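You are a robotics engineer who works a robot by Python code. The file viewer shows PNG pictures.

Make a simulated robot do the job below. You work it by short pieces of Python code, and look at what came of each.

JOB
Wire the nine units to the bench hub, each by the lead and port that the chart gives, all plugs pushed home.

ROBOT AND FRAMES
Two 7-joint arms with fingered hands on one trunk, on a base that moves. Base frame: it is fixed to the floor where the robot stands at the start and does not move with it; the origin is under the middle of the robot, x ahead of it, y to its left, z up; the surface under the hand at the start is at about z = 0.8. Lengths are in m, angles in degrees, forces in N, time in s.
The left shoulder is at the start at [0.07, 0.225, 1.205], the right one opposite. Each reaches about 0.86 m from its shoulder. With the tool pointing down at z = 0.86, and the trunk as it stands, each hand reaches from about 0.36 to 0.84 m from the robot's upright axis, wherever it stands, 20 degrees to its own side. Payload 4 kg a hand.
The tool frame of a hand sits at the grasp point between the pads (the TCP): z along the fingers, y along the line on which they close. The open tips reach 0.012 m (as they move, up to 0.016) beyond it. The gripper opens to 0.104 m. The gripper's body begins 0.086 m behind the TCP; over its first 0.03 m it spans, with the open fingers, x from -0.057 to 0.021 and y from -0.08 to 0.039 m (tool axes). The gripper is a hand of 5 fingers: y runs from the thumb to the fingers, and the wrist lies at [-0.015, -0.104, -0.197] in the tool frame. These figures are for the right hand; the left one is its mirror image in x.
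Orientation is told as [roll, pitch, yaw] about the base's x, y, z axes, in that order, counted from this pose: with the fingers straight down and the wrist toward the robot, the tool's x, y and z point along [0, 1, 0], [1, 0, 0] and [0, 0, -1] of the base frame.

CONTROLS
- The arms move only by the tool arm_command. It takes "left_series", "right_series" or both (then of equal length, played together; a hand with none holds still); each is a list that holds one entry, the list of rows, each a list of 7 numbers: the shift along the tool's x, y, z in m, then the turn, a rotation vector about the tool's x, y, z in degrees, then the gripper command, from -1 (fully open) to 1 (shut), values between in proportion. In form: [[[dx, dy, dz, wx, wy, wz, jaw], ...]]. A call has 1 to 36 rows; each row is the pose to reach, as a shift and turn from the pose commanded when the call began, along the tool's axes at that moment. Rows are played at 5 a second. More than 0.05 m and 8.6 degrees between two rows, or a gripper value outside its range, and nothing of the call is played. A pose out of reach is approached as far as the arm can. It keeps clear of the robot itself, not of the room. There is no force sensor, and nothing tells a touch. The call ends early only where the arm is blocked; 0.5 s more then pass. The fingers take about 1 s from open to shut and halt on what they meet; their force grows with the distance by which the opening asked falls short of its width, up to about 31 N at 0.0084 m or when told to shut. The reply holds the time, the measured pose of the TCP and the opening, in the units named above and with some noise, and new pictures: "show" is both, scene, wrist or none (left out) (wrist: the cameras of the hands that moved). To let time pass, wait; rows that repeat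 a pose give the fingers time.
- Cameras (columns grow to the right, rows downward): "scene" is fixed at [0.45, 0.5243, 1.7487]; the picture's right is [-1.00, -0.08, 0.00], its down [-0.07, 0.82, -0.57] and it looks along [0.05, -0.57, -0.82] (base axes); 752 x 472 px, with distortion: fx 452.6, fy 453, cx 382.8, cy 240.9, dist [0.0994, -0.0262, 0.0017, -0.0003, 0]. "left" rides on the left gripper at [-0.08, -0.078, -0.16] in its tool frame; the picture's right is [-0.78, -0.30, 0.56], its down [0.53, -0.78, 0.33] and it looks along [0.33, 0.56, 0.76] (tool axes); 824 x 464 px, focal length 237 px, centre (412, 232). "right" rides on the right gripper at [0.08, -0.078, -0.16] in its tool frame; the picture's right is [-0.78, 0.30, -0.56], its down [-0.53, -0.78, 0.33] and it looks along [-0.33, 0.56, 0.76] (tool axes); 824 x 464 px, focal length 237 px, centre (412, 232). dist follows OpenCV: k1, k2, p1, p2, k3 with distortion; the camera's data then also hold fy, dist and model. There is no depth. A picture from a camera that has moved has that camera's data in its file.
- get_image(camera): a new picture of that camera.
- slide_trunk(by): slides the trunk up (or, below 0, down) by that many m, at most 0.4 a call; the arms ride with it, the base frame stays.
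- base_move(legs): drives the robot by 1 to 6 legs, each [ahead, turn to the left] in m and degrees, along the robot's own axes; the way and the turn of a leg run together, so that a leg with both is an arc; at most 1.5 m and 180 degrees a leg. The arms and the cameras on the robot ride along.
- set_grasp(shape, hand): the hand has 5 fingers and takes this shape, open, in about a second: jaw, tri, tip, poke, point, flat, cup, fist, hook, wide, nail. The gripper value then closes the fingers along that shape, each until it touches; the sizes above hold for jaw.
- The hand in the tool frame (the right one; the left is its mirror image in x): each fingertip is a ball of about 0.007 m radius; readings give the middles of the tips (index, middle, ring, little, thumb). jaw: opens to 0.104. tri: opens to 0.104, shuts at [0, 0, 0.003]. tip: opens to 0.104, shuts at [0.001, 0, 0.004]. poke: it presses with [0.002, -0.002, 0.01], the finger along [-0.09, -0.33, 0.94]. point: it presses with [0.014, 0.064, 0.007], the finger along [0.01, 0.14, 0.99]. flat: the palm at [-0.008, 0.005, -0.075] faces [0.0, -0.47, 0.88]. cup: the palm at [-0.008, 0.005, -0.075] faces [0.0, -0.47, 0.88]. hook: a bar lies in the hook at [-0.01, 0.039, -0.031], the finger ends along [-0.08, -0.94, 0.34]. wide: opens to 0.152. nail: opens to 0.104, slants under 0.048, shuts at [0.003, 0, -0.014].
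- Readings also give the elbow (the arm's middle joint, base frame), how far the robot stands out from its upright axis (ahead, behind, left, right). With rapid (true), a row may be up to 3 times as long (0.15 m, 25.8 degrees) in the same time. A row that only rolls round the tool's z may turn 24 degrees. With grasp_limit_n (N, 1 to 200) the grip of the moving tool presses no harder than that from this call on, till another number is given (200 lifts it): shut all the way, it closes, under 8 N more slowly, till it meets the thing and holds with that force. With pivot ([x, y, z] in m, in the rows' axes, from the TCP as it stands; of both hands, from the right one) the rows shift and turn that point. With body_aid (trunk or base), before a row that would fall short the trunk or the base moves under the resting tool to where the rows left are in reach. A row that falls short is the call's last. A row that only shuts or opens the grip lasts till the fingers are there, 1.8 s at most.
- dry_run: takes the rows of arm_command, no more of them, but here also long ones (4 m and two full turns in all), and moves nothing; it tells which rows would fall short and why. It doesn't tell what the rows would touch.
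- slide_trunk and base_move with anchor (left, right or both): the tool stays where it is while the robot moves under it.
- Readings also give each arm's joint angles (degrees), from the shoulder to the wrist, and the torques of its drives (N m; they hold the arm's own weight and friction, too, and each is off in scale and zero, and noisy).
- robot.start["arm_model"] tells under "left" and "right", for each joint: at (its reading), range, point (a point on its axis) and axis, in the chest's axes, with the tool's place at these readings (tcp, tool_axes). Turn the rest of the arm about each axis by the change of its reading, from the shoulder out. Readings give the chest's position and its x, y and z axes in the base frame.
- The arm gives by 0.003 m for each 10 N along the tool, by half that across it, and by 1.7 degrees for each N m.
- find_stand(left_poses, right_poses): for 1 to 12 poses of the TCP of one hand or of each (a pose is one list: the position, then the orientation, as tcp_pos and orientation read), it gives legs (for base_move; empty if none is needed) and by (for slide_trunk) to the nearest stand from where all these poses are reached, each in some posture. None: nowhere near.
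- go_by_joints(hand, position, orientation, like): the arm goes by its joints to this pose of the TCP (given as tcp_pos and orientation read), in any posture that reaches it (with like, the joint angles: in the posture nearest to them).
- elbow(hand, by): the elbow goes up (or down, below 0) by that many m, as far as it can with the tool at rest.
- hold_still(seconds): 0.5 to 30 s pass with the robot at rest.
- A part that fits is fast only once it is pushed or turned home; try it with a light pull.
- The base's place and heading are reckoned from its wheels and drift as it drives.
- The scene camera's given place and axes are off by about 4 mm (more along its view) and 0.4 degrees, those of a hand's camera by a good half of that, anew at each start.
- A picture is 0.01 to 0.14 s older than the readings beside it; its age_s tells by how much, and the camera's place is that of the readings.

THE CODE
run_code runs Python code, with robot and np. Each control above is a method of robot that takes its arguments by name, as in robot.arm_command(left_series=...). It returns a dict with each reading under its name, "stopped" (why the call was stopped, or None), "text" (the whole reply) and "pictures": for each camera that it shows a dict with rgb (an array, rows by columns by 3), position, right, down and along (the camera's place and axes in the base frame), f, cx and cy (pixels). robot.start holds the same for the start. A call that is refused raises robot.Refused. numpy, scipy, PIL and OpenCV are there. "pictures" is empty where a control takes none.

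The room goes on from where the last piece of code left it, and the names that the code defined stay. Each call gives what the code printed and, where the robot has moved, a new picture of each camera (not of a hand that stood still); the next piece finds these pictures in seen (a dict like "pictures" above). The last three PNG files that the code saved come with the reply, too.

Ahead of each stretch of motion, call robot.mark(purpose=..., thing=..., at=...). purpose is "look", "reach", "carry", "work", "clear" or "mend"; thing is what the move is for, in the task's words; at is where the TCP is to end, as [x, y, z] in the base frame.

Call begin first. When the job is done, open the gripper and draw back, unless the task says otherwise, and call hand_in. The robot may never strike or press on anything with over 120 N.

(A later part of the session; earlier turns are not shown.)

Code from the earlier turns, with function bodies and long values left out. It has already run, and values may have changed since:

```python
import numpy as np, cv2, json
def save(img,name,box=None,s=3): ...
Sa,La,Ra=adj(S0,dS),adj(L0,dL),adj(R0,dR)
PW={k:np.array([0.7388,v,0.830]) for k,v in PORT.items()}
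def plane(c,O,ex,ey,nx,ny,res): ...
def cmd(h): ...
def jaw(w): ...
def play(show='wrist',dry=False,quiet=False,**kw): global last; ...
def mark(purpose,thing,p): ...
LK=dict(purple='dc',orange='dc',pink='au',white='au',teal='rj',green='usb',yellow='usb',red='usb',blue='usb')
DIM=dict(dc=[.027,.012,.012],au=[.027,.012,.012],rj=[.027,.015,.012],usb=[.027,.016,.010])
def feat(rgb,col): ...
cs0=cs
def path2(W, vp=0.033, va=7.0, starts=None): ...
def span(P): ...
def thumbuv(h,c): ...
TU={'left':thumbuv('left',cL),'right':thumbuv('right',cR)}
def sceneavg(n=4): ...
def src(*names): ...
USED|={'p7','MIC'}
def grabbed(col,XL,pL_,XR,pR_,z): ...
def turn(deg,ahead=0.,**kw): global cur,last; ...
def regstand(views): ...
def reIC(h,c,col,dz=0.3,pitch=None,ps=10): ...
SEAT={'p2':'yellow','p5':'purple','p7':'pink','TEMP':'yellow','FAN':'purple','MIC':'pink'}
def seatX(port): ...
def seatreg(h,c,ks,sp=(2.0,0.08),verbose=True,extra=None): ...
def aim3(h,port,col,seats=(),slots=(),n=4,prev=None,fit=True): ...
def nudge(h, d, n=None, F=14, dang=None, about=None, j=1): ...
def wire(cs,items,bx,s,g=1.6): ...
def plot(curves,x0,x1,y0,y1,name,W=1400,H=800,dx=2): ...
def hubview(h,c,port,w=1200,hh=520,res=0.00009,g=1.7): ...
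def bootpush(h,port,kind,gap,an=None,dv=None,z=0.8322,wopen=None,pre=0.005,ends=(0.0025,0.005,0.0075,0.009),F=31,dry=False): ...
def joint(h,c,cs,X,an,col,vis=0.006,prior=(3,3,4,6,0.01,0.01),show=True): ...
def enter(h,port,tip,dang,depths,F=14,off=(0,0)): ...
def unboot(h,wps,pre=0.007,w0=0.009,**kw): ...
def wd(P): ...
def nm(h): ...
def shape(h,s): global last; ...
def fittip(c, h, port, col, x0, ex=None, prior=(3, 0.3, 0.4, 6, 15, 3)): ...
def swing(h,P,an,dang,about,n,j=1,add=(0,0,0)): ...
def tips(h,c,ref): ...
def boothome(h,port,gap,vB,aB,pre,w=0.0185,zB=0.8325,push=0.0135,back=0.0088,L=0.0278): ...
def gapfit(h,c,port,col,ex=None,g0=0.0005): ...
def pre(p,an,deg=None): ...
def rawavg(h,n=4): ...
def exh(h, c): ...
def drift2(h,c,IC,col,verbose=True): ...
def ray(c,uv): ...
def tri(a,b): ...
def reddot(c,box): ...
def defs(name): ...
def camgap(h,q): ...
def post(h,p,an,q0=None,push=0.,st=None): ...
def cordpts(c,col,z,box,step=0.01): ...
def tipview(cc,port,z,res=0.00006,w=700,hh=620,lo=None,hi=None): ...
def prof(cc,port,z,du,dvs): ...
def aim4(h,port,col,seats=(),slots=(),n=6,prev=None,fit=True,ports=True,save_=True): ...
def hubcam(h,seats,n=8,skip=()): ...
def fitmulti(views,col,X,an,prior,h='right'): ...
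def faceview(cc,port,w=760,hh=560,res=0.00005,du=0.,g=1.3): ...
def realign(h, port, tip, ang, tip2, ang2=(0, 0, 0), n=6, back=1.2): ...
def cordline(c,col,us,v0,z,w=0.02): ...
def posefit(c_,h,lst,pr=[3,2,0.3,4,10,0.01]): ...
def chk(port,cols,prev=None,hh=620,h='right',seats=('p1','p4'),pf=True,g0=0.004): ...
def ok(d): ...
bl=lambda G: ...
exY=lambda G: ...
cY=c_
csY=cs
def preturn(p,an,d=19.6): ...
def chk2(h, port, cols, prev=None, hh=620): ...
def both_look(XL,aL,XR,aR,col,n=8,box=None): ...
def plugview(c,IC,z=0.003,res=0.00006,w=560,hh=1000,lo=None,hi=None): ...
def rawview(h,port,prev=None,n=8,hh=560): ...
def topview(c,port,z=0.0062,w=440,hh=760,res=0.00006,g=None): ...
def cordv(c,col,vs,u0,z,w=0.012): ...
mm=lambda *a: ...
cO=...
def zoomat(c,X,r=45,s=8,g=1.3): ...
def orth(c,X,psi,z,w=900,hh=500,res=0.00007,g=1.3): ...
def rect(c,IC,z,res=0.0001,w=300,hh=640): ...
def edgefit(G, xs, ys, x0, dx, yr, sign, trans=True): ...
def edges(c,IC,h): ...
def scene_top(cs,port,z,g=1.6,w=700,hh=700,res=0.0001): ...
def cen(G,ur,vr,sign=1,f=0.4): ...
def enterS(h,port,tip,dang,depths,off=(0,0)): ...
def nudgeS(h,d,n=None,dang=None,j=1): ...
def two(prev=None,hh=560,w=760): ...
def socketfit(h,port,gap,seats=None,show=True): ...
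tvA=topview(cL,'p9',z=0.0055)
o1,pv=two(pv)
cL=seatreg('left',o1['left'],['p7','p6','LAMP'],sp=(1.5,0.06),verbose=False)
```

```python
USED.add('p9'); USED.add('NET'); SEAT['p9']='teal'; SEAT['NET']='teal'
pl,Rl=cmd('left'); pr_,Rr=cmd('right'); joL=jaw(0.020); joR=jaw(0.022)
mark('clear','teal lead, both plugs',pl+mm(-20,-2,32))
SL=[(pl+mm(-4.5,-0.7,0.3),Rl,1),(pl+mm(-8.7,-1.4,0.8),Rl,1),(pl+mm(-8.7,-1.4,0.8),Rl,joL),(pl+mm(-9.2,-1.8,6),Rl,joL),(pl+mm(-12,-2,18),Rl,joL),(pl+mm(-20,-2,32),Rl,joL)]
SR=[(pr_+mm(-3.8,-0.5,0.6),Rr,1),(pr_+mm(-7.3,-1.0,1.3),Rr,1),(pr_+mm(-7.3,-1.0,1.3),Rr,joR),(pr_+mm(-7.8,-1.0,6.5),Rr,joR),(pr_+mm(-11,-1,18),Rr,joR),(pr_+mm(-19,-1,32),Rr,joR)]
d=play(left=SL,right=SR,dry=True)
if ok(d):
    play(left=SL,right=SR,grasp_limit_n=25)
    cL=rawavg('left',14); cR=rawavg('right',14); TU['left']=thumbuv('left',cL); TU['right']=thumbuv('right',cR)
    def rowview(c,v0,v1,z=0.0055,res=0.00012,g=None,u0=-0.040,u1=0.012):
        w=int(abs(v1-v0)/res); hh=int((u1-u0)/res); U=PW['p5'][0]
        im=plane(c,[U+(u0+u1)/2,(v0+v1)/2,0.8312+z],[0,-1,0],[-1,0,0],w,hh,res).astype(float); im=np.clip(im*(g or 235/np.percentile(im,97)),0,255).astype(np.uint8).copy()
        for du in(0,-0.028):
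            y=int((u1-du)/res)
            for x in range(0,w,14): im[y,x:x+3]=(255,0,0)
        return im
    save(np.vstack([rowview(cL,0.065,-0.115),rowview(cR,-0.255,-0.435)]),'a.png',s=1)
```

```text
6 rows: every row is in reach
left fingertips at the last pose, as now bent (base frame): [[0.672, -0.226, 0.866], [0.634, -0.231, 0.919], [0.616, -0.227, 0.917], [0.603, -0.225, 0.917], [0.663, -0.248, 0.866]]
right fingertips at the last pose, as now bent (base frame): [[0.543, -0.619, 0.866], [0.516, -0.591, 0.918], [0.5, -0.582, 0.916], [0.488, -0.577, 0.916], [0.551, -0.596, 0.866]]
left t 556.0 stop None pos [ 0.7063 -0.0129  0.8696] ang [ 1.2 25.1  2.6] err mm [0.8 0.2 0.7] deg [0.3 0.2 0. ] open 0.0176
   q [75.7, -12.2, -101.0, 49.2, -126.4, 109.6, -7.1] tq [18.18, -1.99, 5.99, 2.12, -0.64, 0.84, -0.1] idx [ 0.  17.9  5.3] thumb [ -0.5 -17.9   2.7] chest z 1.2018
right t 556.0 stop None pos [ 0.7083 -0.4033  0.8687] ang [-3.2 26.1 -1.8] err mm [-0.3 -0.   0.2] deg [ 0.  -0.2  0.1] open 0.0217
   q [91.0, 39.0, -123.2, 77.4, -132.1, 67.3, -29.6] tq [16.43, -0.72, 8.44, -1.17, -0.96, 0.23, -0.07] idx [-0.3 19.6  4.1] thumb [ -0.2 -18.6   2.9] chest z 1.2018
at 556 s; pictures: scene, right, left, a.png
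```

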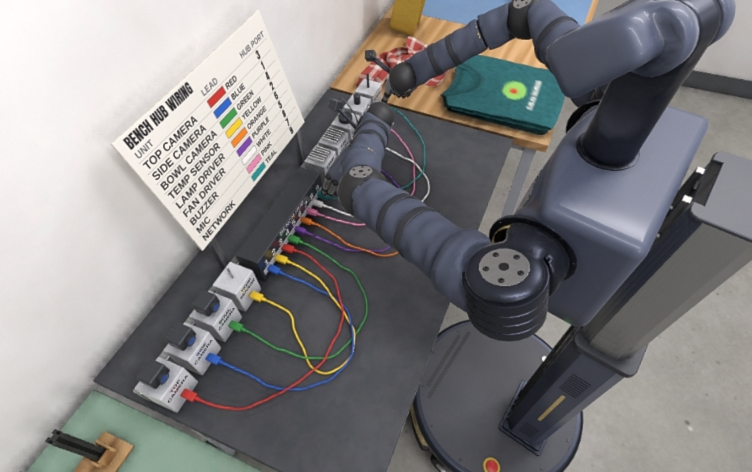

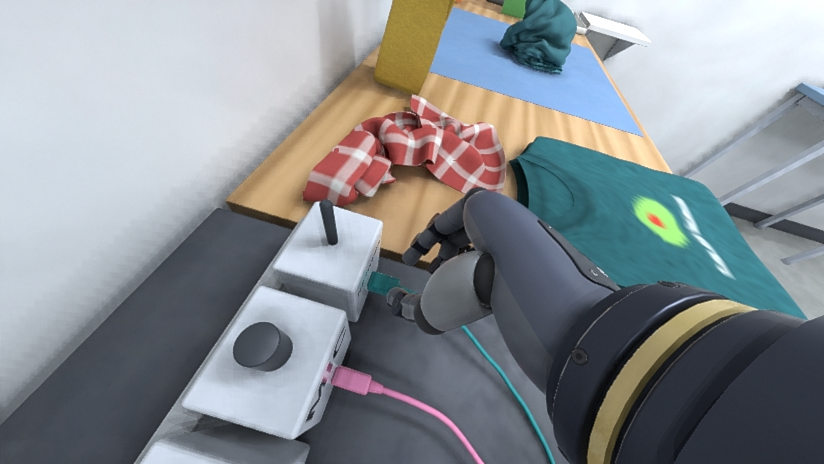

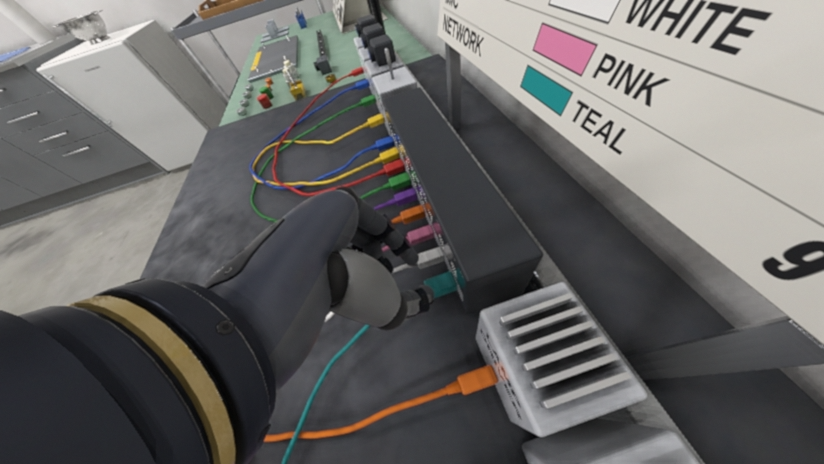

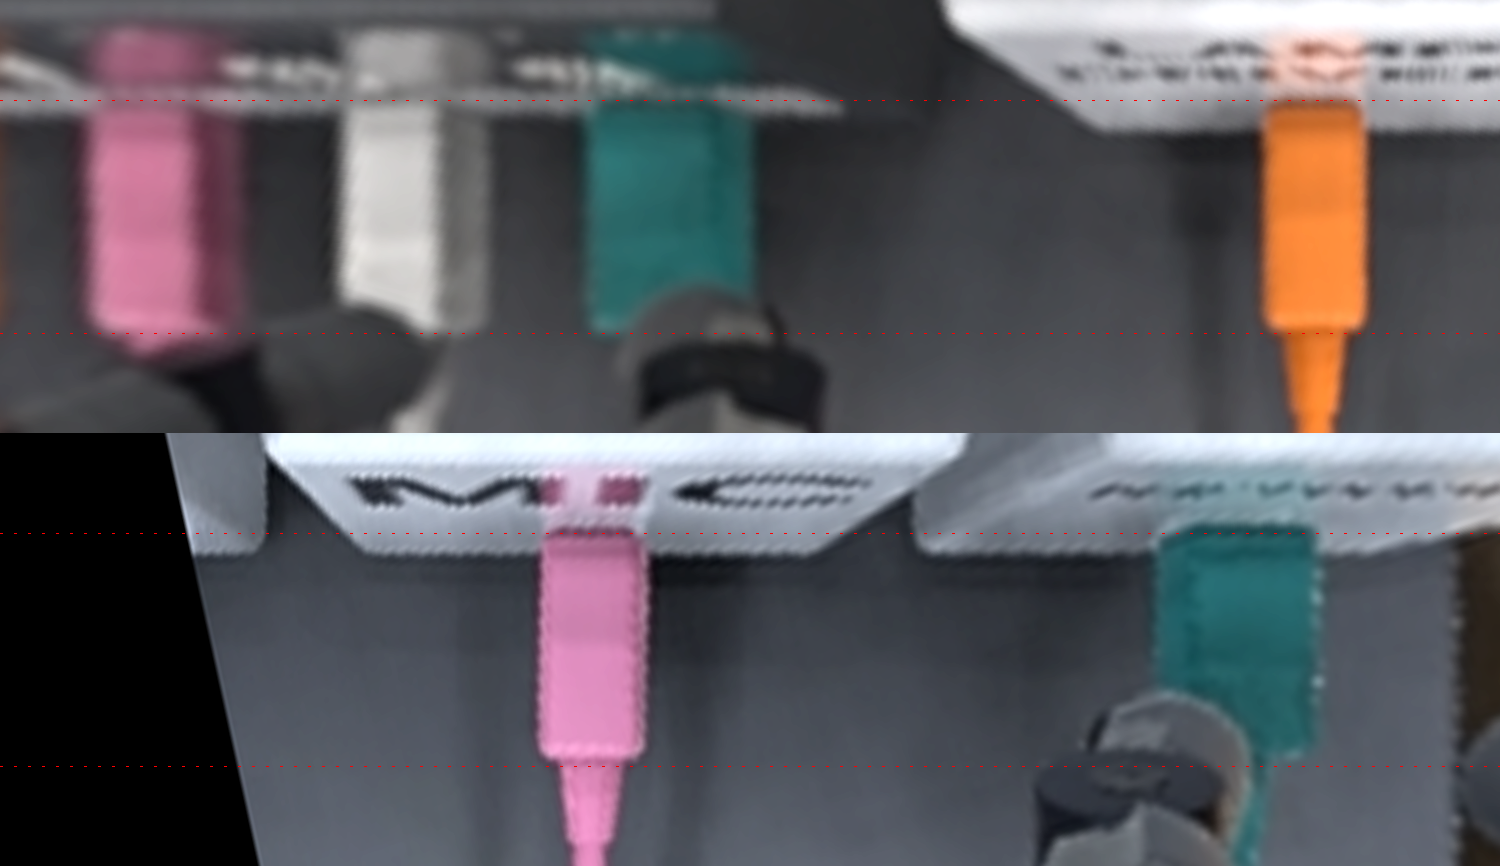

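```python
save(np.vstack([rowview(cL,0.265,0.03,res=0.00016,u0=-0.05),rowview(cL,0.59,0.355,res=0.00016,u0=-0.05),rowview(cL,0.42,0.185,res=0.00016,u0=-0.05)]),'a.png',s=1)
cs=sceneavg(16)
save(np.vstack([rowview(cs,0.59,0.20,res=0.00026,u0=-0.06,u1=0.03),rowview(cs,0.33,-0.06,res=0.00026,u0=-0.06,u1=0.03)]),'b.png',s=1)
```

```text
at 556 s; pictures: a.png, b.png
```

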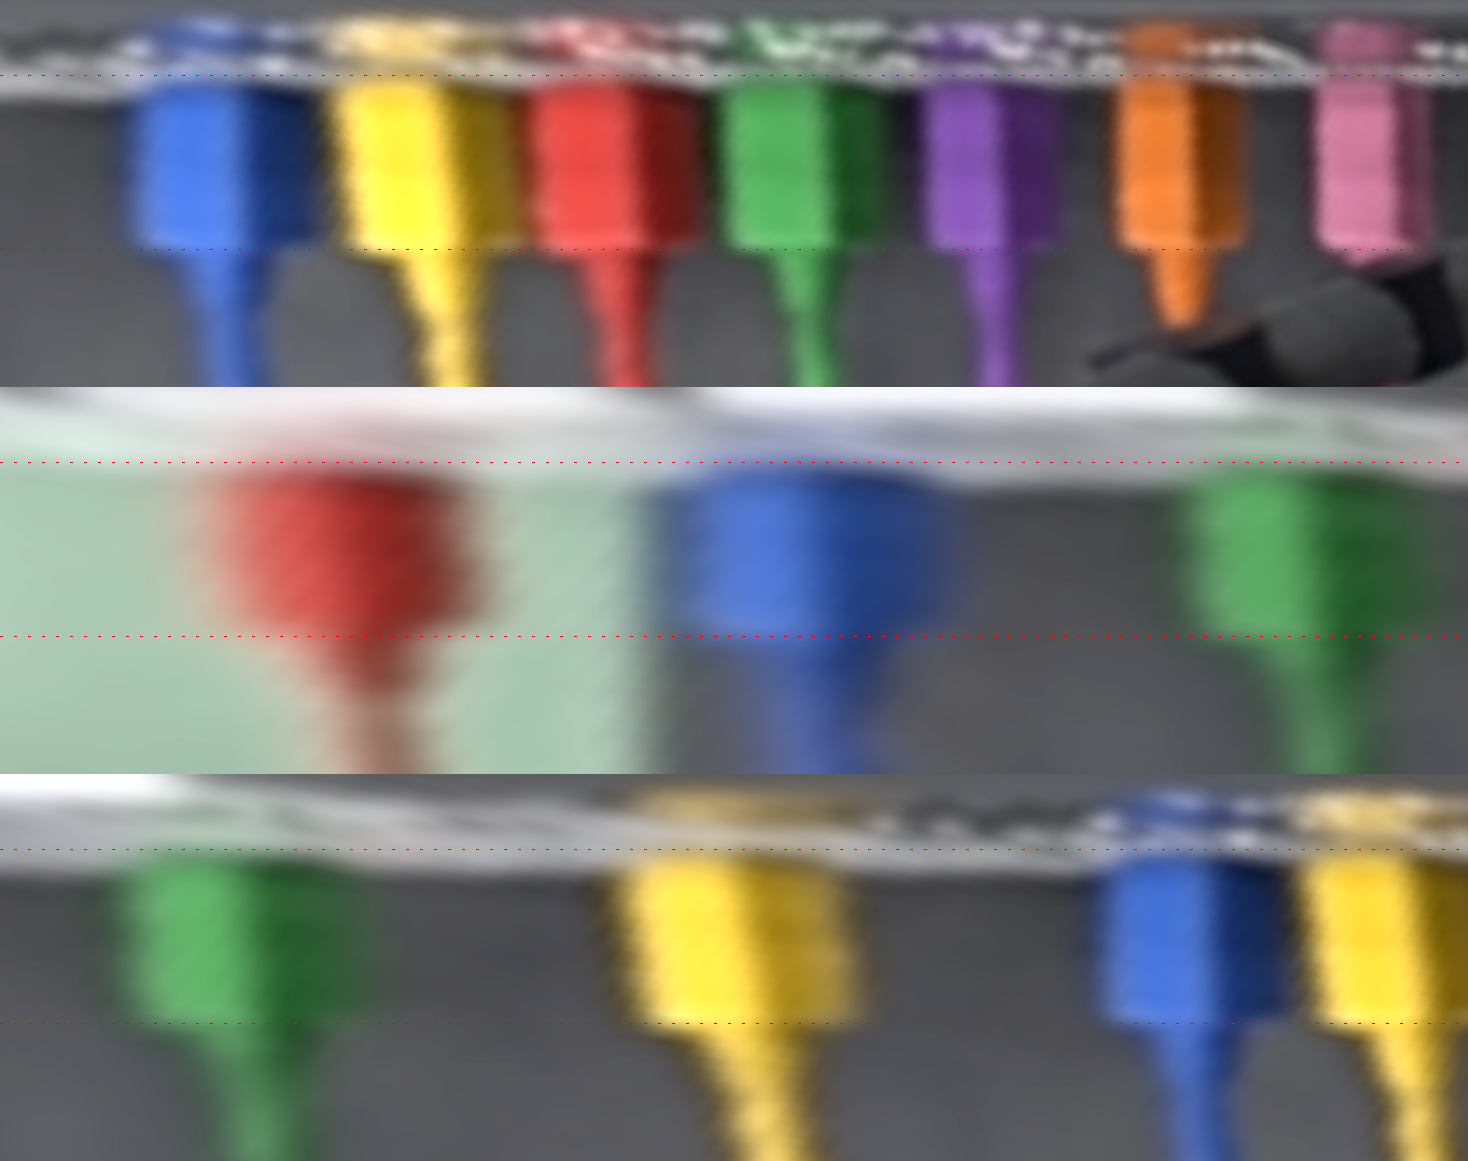

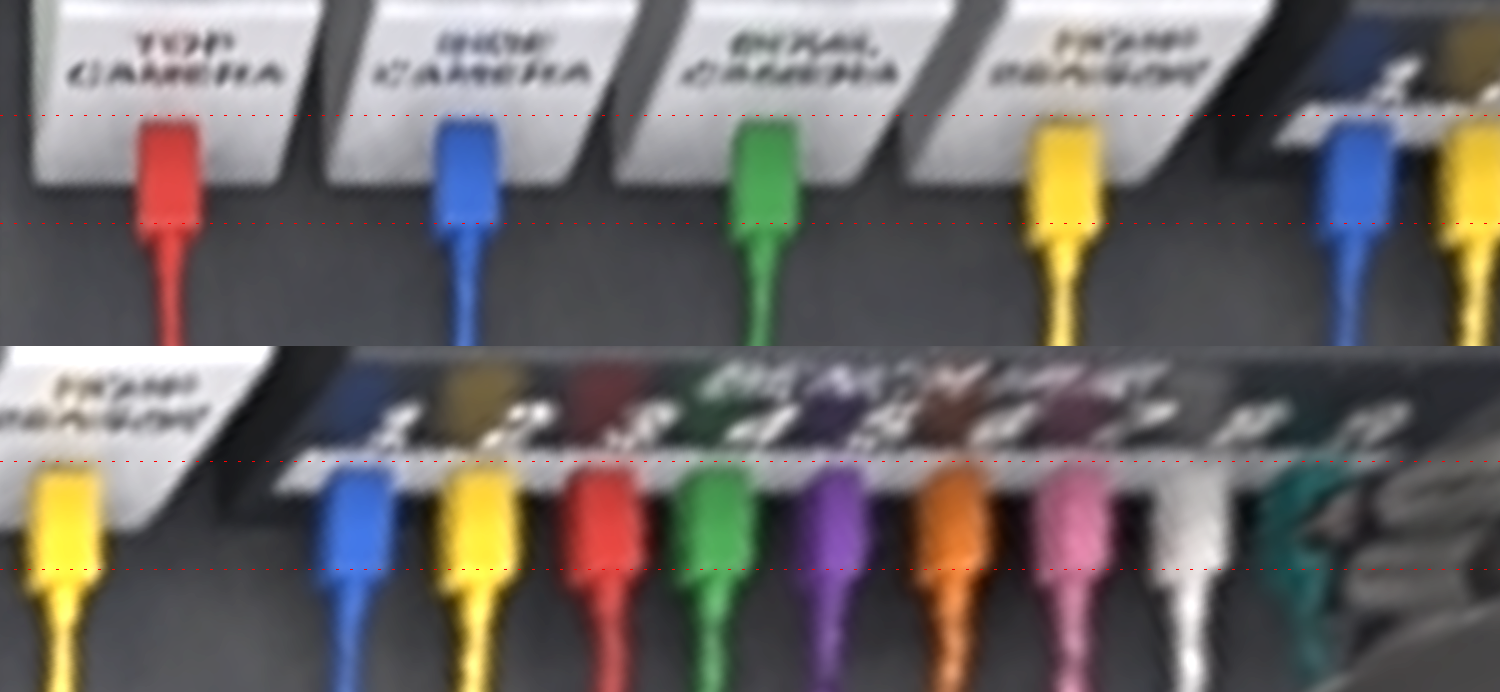

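```python
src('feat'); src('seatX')
def rearedge(c,port,col):
    kind=LK[col]; X=PW[port]; zt=DIM[kind][2]/2; res=0.0001; w=400; hh=560
    im=plane(c,[X[0]-0.018,X[1],X[2]+zt],[0,-1,0],[-1,0,0],w,hh,res).astype(float); us=-18+((hh-1)/2-np.arange(hh))*0.1; vs=((w-1)/2-np.arange(w))*0.1
    F=feat(im.astype(np.uint8),col).astype(float)
    # centre line of the top face near the rear
    row=F[(us<-20)&(us>-25)].mean(0); m=abs(vs)<9; wg=np.clip(row-0.75*row[m].max(),0,None)*m; v0=(wg*vs).sum()/wg.sum()
    s=np.sign(X[1]-c['position'][1]); half=DIM[kind][1]/2
    out=[]
    for a,b in((0.45,0.8),):
        sel=((vs-v0)*s>a*half)&((vs-v0)*s<b*half); pr=F[:,sel].mean(1)
        hi=pr[(us<-21)&(us>-25)].mean(); lo=pr[(us<-33)&(us>-37)].mean(); k=np.where((us<-23)&(pr<(hi+lo)/2))[0][0]; r=us[k]
        k=np.where((us>-5)&(pr>(pr[(us<-4)&(us>-8)].mean()+pr[(us>1)&(us<3)].min())/2))[0]; f=us[k[0]] if len(k) else np.nan
        out+= [round(r,2),round(f,2)]
    return out,round(v0,1)
for pt in['TOP','SIDE','BOWL','TEMP','p1','p2','p3','p4','p5','p6','p7','LAMP']:
    try: print(pt,SEAT[pt],'hand',rearedge(cL,pt,SEAT[pt]),'earlier',rearedge(cO,pt,SEAT[pt]) if pt not in('LAMP',) else None)
    except Exception as e: print(pt,'ERR',e)
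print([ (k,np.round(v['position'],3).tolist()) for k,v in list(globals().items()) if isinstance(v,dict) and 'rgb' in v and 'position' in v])
```

```text
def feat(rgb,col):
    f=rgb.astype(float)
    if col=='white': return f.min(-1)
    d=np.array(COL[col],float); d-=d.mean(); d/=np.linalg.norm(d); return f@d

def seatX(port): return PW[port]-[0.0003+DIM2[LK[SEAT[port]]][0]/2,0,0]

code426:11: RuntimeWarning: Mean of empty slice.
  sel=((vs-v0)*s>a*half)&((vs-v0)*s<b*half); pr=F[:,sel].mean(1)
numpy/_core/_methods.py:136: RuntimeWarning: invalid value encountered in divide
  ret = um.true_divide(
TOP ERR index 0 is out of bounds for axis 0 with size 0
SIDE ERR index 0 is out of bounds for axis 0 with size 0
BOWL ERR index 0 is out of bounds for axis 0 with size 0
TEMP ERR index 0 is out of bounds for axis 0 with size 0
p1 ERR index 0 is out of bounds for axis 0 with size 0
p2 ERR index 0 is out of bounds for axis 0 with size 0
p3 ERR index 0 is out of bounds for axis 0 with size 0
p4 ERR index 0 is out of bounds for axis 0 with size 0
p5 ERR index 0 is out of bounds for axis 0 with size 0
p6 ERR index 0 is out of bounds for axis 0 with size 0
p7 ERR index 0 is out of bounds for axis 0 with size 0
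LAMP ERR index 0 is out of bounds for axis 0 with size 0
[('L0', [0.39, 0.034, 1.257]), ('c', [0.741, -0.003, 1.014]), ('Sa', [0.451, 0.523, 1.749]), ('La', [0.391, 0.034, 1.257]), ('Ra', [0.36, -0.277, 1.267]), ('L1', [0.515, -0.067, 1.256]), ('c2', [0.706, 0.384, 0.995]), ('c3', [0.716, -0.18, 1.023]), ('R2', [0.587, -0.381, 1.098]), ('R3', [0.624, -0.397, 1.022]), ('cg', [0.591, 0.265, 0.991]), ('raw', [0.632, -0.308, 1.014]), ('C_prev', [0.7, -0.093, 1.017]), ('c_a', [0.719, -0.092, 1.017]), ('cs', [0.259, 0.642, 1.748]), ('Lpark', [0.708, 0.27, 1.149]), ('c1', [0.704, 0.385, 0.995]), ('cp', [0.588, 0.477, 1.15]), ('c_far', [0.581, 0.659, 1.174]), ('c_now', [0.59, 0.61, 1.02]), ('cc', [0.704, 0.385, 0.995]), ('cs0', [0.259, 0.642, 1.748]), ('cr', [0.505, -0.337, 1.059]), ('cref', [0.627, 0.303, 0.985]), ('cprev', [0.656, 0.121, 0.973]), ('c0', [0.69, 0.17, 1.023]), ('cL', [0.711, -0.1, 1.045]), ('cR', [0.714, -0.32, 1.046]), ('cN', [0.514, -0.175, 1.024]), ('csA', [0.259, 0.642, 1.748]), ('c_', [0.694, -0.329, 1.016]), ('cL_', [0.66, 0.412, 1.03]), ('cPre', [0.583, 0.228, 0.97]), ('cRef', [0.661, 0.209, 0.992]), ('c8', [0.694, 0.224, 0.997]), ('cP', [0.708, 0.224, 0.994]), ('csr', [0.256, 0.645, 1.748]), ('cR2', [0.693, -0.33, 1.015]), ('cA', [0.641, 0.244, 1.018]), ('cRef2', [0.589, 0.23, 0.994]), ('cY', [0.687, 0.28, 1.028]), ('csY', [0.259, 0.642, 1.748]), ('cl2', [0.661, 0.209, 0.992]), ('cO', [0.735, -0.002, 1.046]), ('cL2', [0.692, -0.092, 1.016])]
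at 556 s; pictures: none, as the robot has not moved
```

```python
def rearedge(c,port,col):
    kind=LK[col]; X=PW[port]; zt=DIM[kind][2]/2; res=0.0001; w=400; hh=560
    im=plane(c,[X[0]-0.018,X[1],X[2]+zt],[0,-1,0],[-1,0,0],w,hh,res); us=-18+((hh-1)/2-np.arange(hh))*0.1; vs=((w-1)/2-np.arange(w))*0.1
    F=feat(im,col).astype(float); s=np.sign(X[1]-c['position'][1]); half=DIM[kind][1]/2*1e3
    row=F[(us<-21)&(us>-25)].mean(0); j0=np.argmax(row*(abs(vs)<8)); step=-1 if s>0 else 1; j=j0
    while 0<j<w-1 and row[j]>0.5*row[j0]: j+=step
    ve=vs[j]; sel=((ve-vs)*s>1.5)&((ve-vs)*s<4.5); pr=F[:,sel].mean(1)
    hi=pr[(us<-21)&(us>-25)].mean(); lo=pr[(us<-33)&(us>-37)].mean(); r=us[np.where((us<-23)&(pr<(hi+lo)/2))[0][0]]
    return float(round(r,2)),float(round(ve-s*half,1))
for pt in['TOP','SIDE','BOWL','TEMP','p1','p2','p3','p4','p5','p6','p7','LAMP']:
    o=[]
    for nm_,c_ in(('now',cL),('t534',cO),('cY',cY),('scene',cs),('sceneY',csY)):
        try: o.append((nm_,rearedge(c_,pt,SEAT[pt])))
        except Exception as e: o.append((nm_,None))
    print(pt,SEAT[pt],o)
save(np.vstack([rowview(csY,0.42,0.12,res=0.0002,u0=-0.07,u1=0.015),rowview(cs,0.42,0.12,res=0.0002,u0=-0.07,u1=0.015),rowview(cY,0.42,0.12,res=0.0002,u0=-0.07,u1=0.015)]),'a.png',s=1)
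```

```text
TOP red [('now', (-27.95, 2.6)), ('t534', (-28.15, 0.4)), ('cY', None), ('scene', (-30.65, -0.6)), ('sceneY', (-30.55, -0.6))]
SIDE blue [('now', (-27.95, 8.5)), ('t534', (-28.65, 5.4)), ('cY', None), ('scene', (-29.95, -0.2)), ('sceneY', (-30.35, -0.2))]
BOWL green [('now', (-28.45, 3.6)), ('t534', (-28.65, 1.8)), ('cY', None), ('scene', (-30.55, 0.2)), ('sceneY', (-31.35, 0.3))]
TEMP yellow [('now', (-28.65, 0.0)), ('t534', (-28.95, -0.8)), ('cY', (-28.45, 1.8)), ('scene', (-30.95, -0.2)), ('sceneY', (-30.45, 1.5))]
p1 blue [('now', (-28.25, 3.2)), ('t534', (-28.25, 2.3)), ('cY', (-30.05, 3.4)), ('scene', (-29.95, 1.3)), ('sceneY', (-28.25, 4.4))]
p2 yellow [('now', (-28.55, -0.8)), ('t534', (-28.65, -0.8)), ('cY', (-26.15, 14.0)), ('scene', (-30.35, -0.3)), ('sceneY', (-24.75, 10.2))]
p3 red [('now', (-28.55, 2.6)), ('t534', (-28.95, -0.2)), ('cY', (-28.15, -0.8)), ('scene', (-29.55, -2.5)), ('sceneY', (-25.05, 14.2))]
p4 green [('now', (-28.25, 1.2)), ('t534', (-28.05, 0.8)), ('cY', (-28.25, 0.8)), ('scene', (-29.65, 0.5)), ('sceneY', (-24.35, 9.5))]
p5 purple [('now', (-28.25, 1.4)), ('t534', (-25.05, 1.9)), ('cY', (-28.45, 0.8)), ('scene', (-29.45, 0.1)), ('sceneY', (-28.15, -1.6))]
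code427:7: RuntimeWarning: Mean of empty slice.
  ve=vs[j]; sel=((ve-vs)*s>1.5)&((ve-vs)*s<4.5); pr=F[:,sel].mean(1)
p6 orange [('now', (-28.05, 1.4)), ('t534', (-28.15, 1.2)), ('cY', None), ('scene', (-29.35, -0.4)), ('sceneY', None)]
p7 pink [('now', (-28.45, 1.2)), ('t534', (-29.05, 0.3)), ('cY', (-28.25, -1.1)), ('scene', (-28.95, -1.2)), ('sceneY', (-29.75, -1.6))]
LAMP orange [('now', (-28.25, 0.8)), ('t534', None), ('cY', None), ('scene', None), ('sceneY', None)]
at 556 s; pictures: a.png
```

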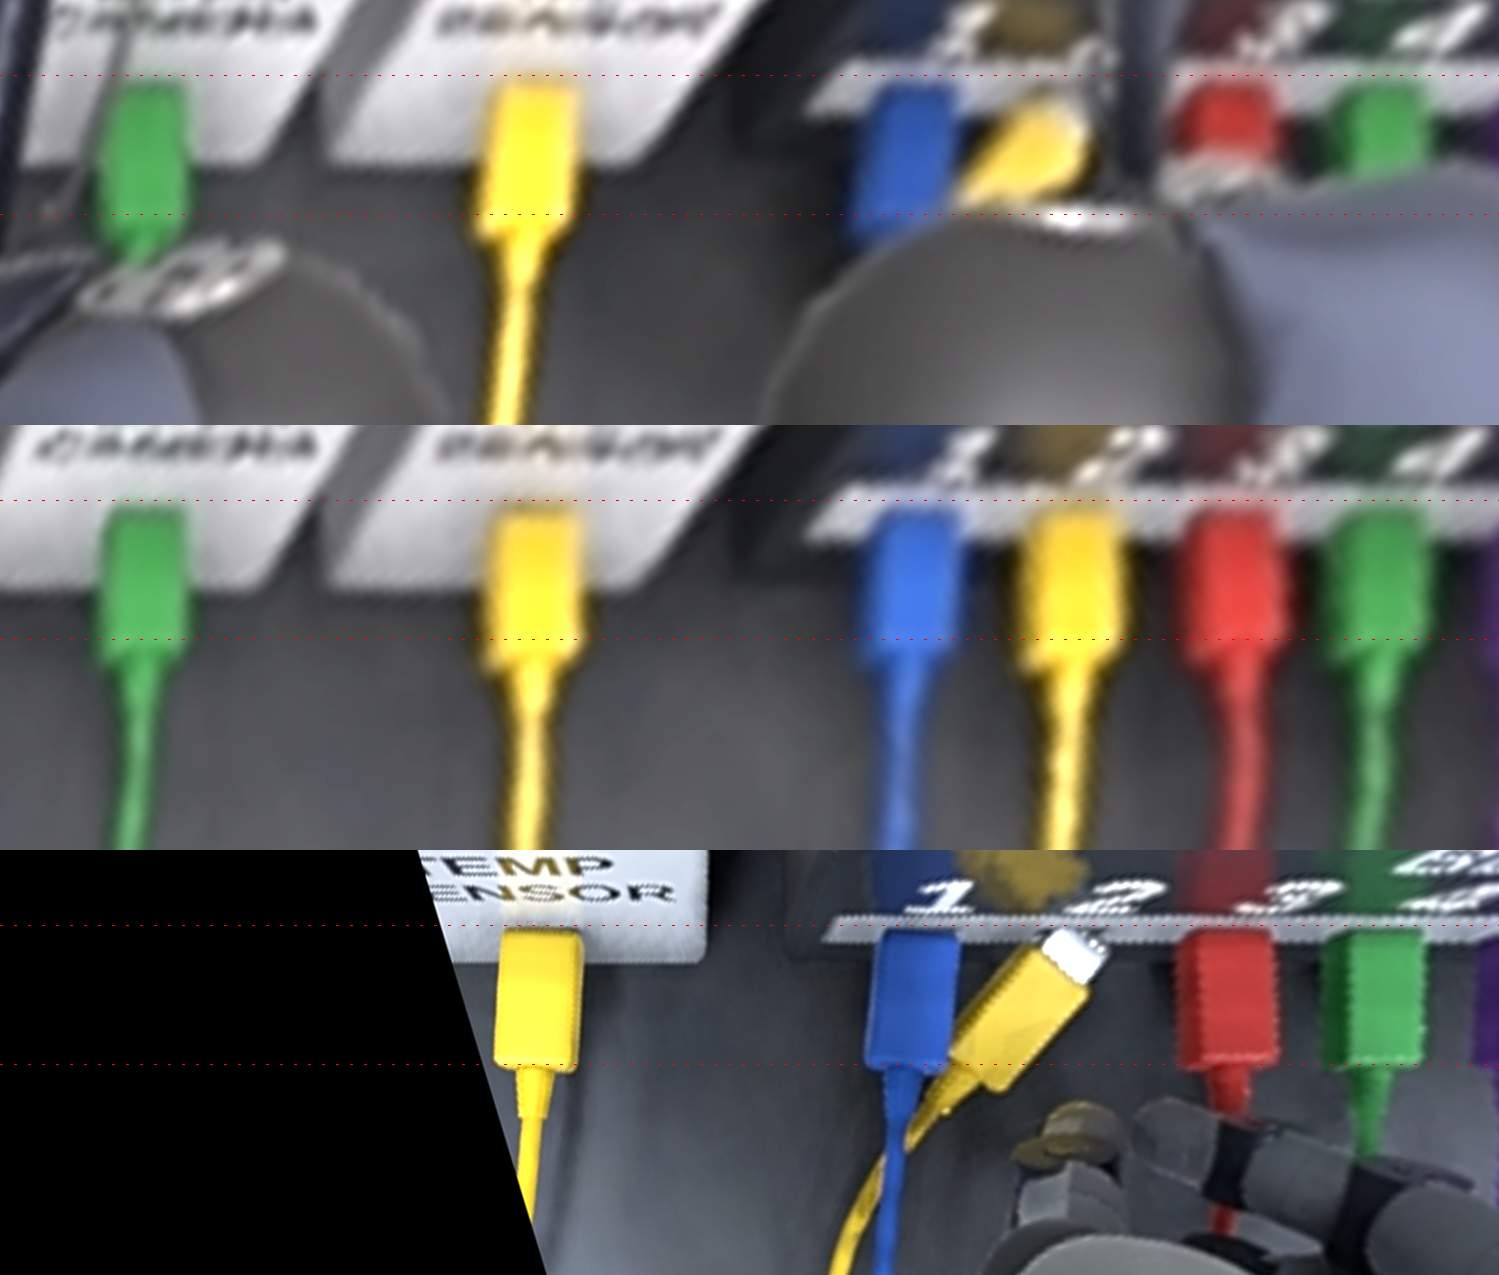

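```python
jm=jaw(0.06)
W={'left':[((0.675,0.06,0.905),(0,25,1),jaw(0.03)),((0.65,0.30,0.925),(0,25,0),jm)],'right':[((0.68,-0.37,0.905),(-2,26,-1),jaw(0.03)),((0.65,-0.235,0.925),(0,25,0),jm)]}
P=path2(W,vp=0.036); print(span(P),wd(P)); d=play(**P,dry=True)
if ok(d):
    mark('clear','wired leads',np.array([0.65,0.30,0.925]))
    play(**P,grasp_limit_n=25)
    cL=rawavg('left',14); cR=rawavg('right',14); cs=sceneavg(16)
    save(np.vstack([rowview(cL,0.575,0.375,res=0.000135),rowview(cL,0.345,0.145,res=0.000135),rowview(cR,-0.15,-0.43,res=0.000189)[:, :1481]]) if False else np.vstack([im_[:, :1480] for im_ in(rowview(cL,0.575,0.375,res=0.000135),rowview(cL,0.345,0.145,res=0.000135),rowview(cR,-0.15,-0.43,res=0.000189))]),'a.png',s=1)
```

```text
[0.398 0.412 0.427 0.443 0.458 0.474 0.489 0.504 0.519 0.53  0.535] [0.172 0.19  0.209 0.227 0.244 0.261 0.278 0.295 0.31  0.322 0.327]
11 rows: every row is in reach
left fingertips at the last pose, as now bent (base frame): [[0.716, 0.097, 0.922], [0.68, 0.085, 0.967], [0.662, 0.088, 0.967], [0.65, 0.091, 0.968], [0.704, 0.063, 0.924]]
right fingertips at the last pose, as now bent (base frame): [[0.535, -0.446, 0.924], [0.514, -0.415, 0.966], [0.498, -0.405, 0.967], [0.486, -0.401, 0.969], [0.546, -0.41, 0.925]]
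left t 558.7 stop None pos [0.646  0.2996 0.9252] ang [-0.1 24.8  0.1] err mm [-0.7 -0.4 -2.1] deg [ 0.1  0.2 -0.1] open 0.0624
   q [103.3, 43.1, -126.5, 120.6, -117.2, 100.0, 9.4] tq [14.63, -1.78, 7.37, 1.32, -0.43, 1.02, -0.02] idx [ 0.3 36.7  4.6] thumb [  0.6 -38.2   3.1] chest z 1.1995
right t 558.7 stop None pos [ 0.6462 -0.2361  0.9274] ang [ 0.1 25.   0.1] err mm [-0.5 -1.1  0.1] deg [0.1 0.  0.1] open 0.0589
   q [97.7, 34.4, -118.2, 105.3, -127.4, 89.8, -15.3] tq [14.67, -0.85, 9.6, -0.19, -0.85, 0.36, -0.05] idx [-0.1 37.1  4. ] thumb [  0.3 -38.    2.6] chest z 1.1995
at 559 s; pictures: scene, right, left, a.png
```

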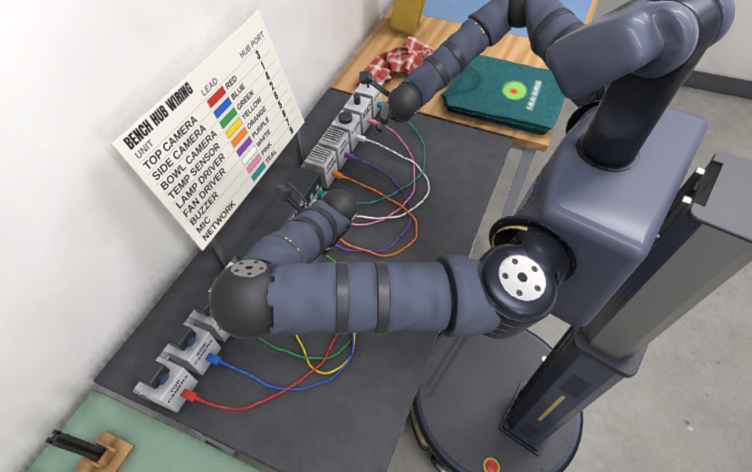

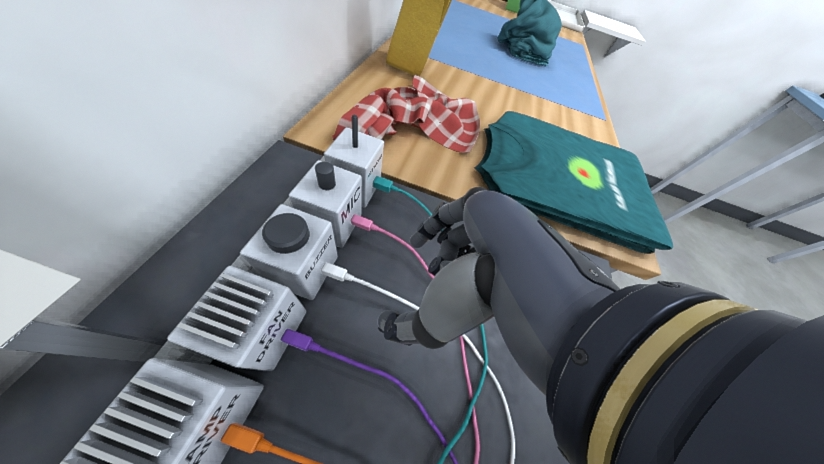

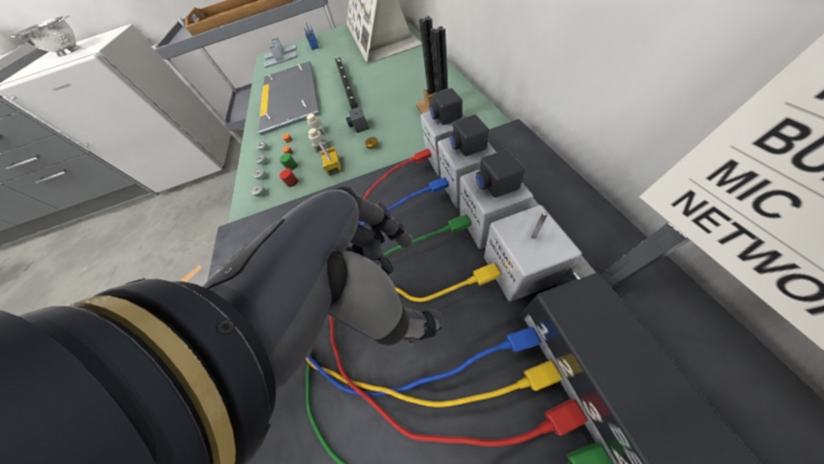

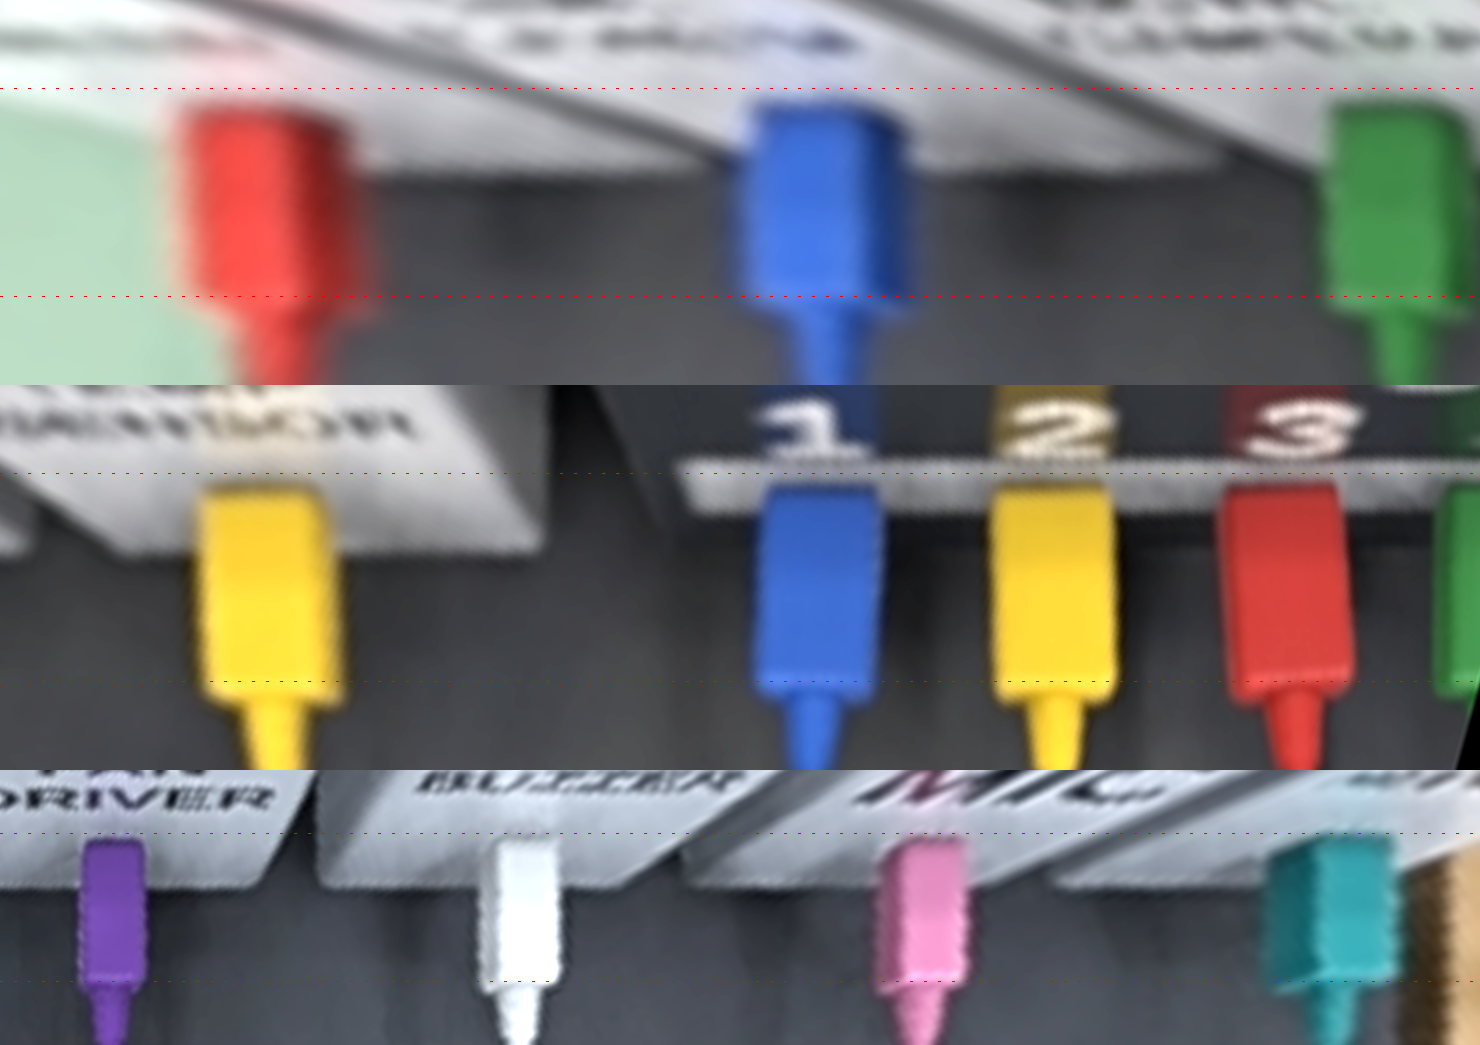

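```python
def jv(c,port,w=370,hh=330,res=0.00007):
    X=PW[port]; zt=DIM[LK[SEAT[port]]][2]/2; im=plane(c,[X[0]-0.003,X[1],X[2]+zt],[0,-1,0],[-1,0,0],w,hh,res).astype(float); im=np.clip(im*235/np.percentile(im,98),0,255).astype(np.uint8).copy()
    y=int(hh/2-0.003/res)
    for x in range(0,w,14): im[y,x:x+3]=(255,0,0)
    cv2.putText(im,port,(5,hh-8),0,0.7,(255,255,255),2); return im
r1=np.hstack([jv(cL,k) for k in('TEMP','p1','p2','p3')]); r2=np.hstack([jv(cL,k) for k in('TOP','SIDE','BOWL')]+[jv(cR,'LAMP')]); r3=np.hstack([jv(cR,k) for k in('FAN','BUZZ','MIC','NET')])
save(np.vstack([r1,r2,r3]),'a.png',s=1)
ch=cs['rgb'][5:255,105:310]; save(cv2.resize(ch,None,fx=4,fy=4,interpolation=cv2.INTER_CUBIC),'b.png',s=1)
for pt in('TOP','SIDE','BOWL','TEMP','p1','p2','p3'): print(pt,rearedge(cL,pt,SEAT[pt]))
for pt in('LAMP','FAN','BUZZ','MIC','NET'):
    try: print(pt,rearedge(cR,pt,SEAT[pt]))
    except Exception as e: print(pt,'n/a')
```

```text
TOP (-29.25, -2.8)
SIDE (-29.05, 0.3)
BOWL (-29.55, -0.8)
TEMP (-30.15, -1.3)
p1 (-30.15, 1.1)
p2 (-30.35, -1.2)
p3 (-29.45, -2.2)
LAMP (-29.55, -0.3)
FAN (-29.45, -0.2)
BUZZ (-28.85, -0.6)
MIC (-29.25, 0.4)
NET (-28.25, -0.2)
at 559 s; pictures: a.png, b.png
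```

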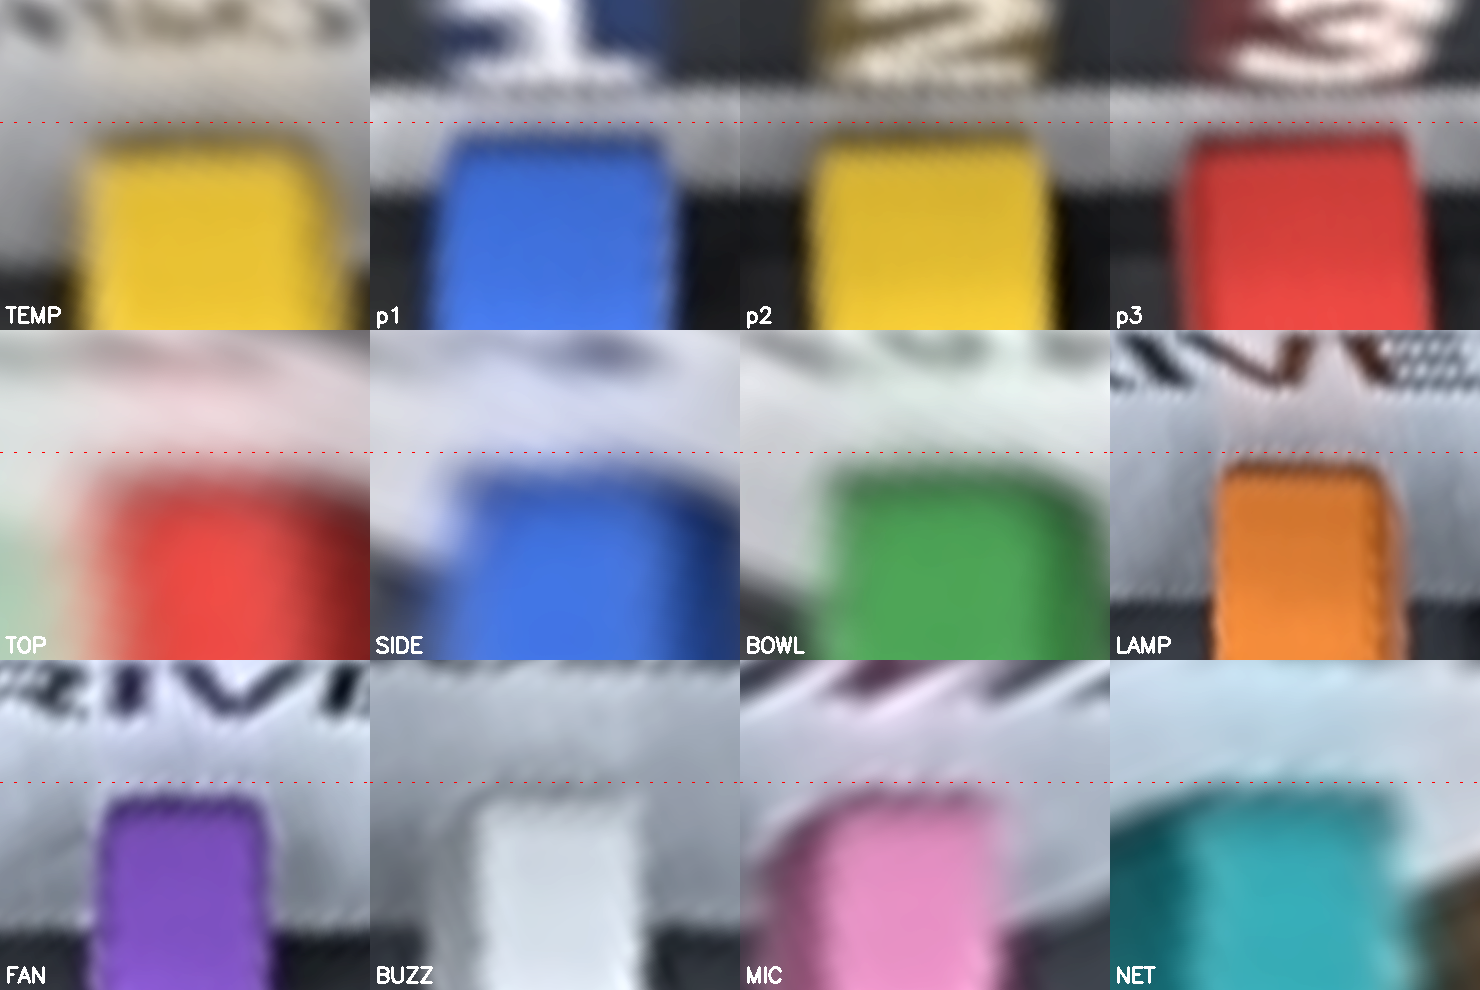

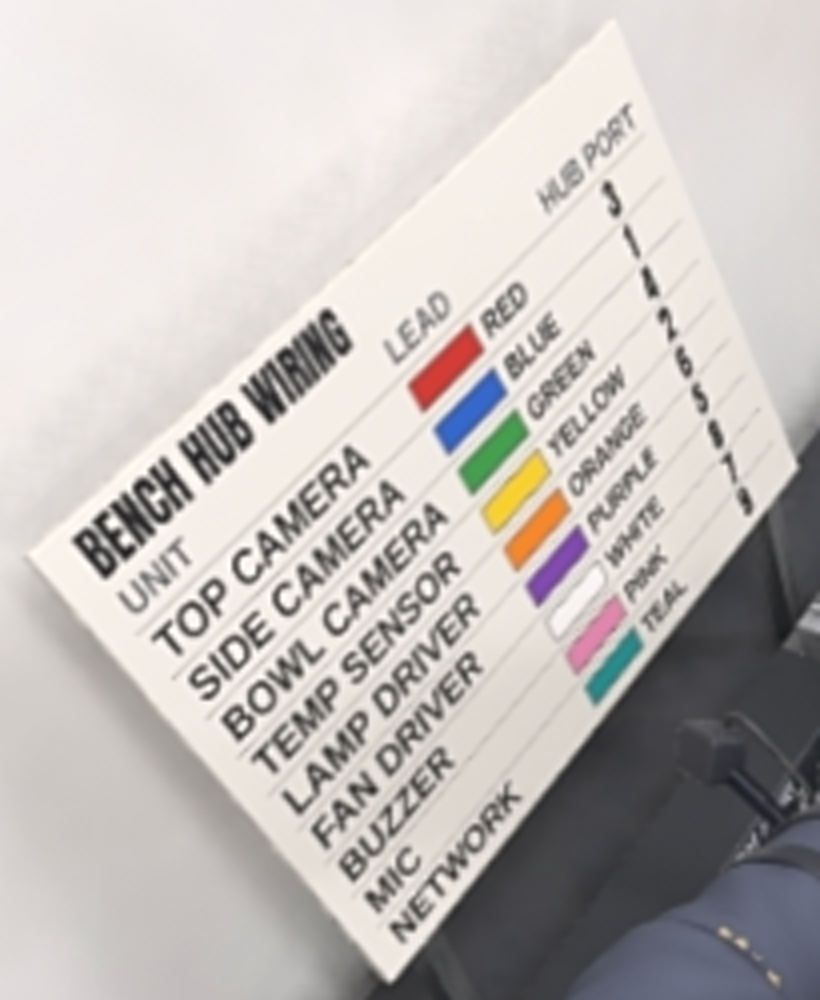

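```python
W={'left':[((0.52,0.30,0.985),(0,22,0),-1)],'right':[((0.50,-0.235,0.985),(-8,22,0),-1)]}
P=path2(W,vp=0.034); d=play(**P,dry=True)
if ok(d):
    mark('clear','wired leads',np.array([0.52,0.30,0.985]))
    play(**P,grasp_limit_n=25)
    cL=rawavg('left',10); cR=rawavg('right',10); cs=sceneavg(12)
    save(np.vstack([im_[:, :1480] for im_ in(rowview(cL,0.58,0.10,res=0.00032,u0=-0.06,u1=0.03),rowview(cs,0.30,-0.18,res=0.00032,u0=-0.06,u1=0.03),rowview(cR,0.03,-0.45,res=0.00032,u0=-0.06,u1=0.03))]),'a.png',s=1)
    save(np.hstack([cs0['rgb'],cs['rgb']]) if 'Sa' not in globals() else np.hstack([Sa['rgb'],cs['rgb']]),'b.png',s=1.1)
```

```text
7 rows: left hand would fall short: row 7 (row 7: joint 4 at its end (1 is at the shoulder); short by 0.008 m and 0.0 degrees; the last pose is in reach with the trunk moved by 0.05 m; with body_aid the robot looks for a place from which the rows are in reach)
left fingertips at the last pose, as now bent (base frame): [[0.599, 0.155, 0.983], [0.56, 0.125, 1.028], [0.541, 0.128, 1.03], [0.529, 0.131, 1.032], [0.575, 0.085, 0.985]]
right fingertips at the last pose, as now bent (base frame): [[0.382, -0.413, 0.984], [0.375, -0.365, 1.028], [0.361, -0.353, 1.029], [0.35, -0.347, 1.032], [0.415, -0.346, 0.985]]
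at 559 s; pictures: scene
```

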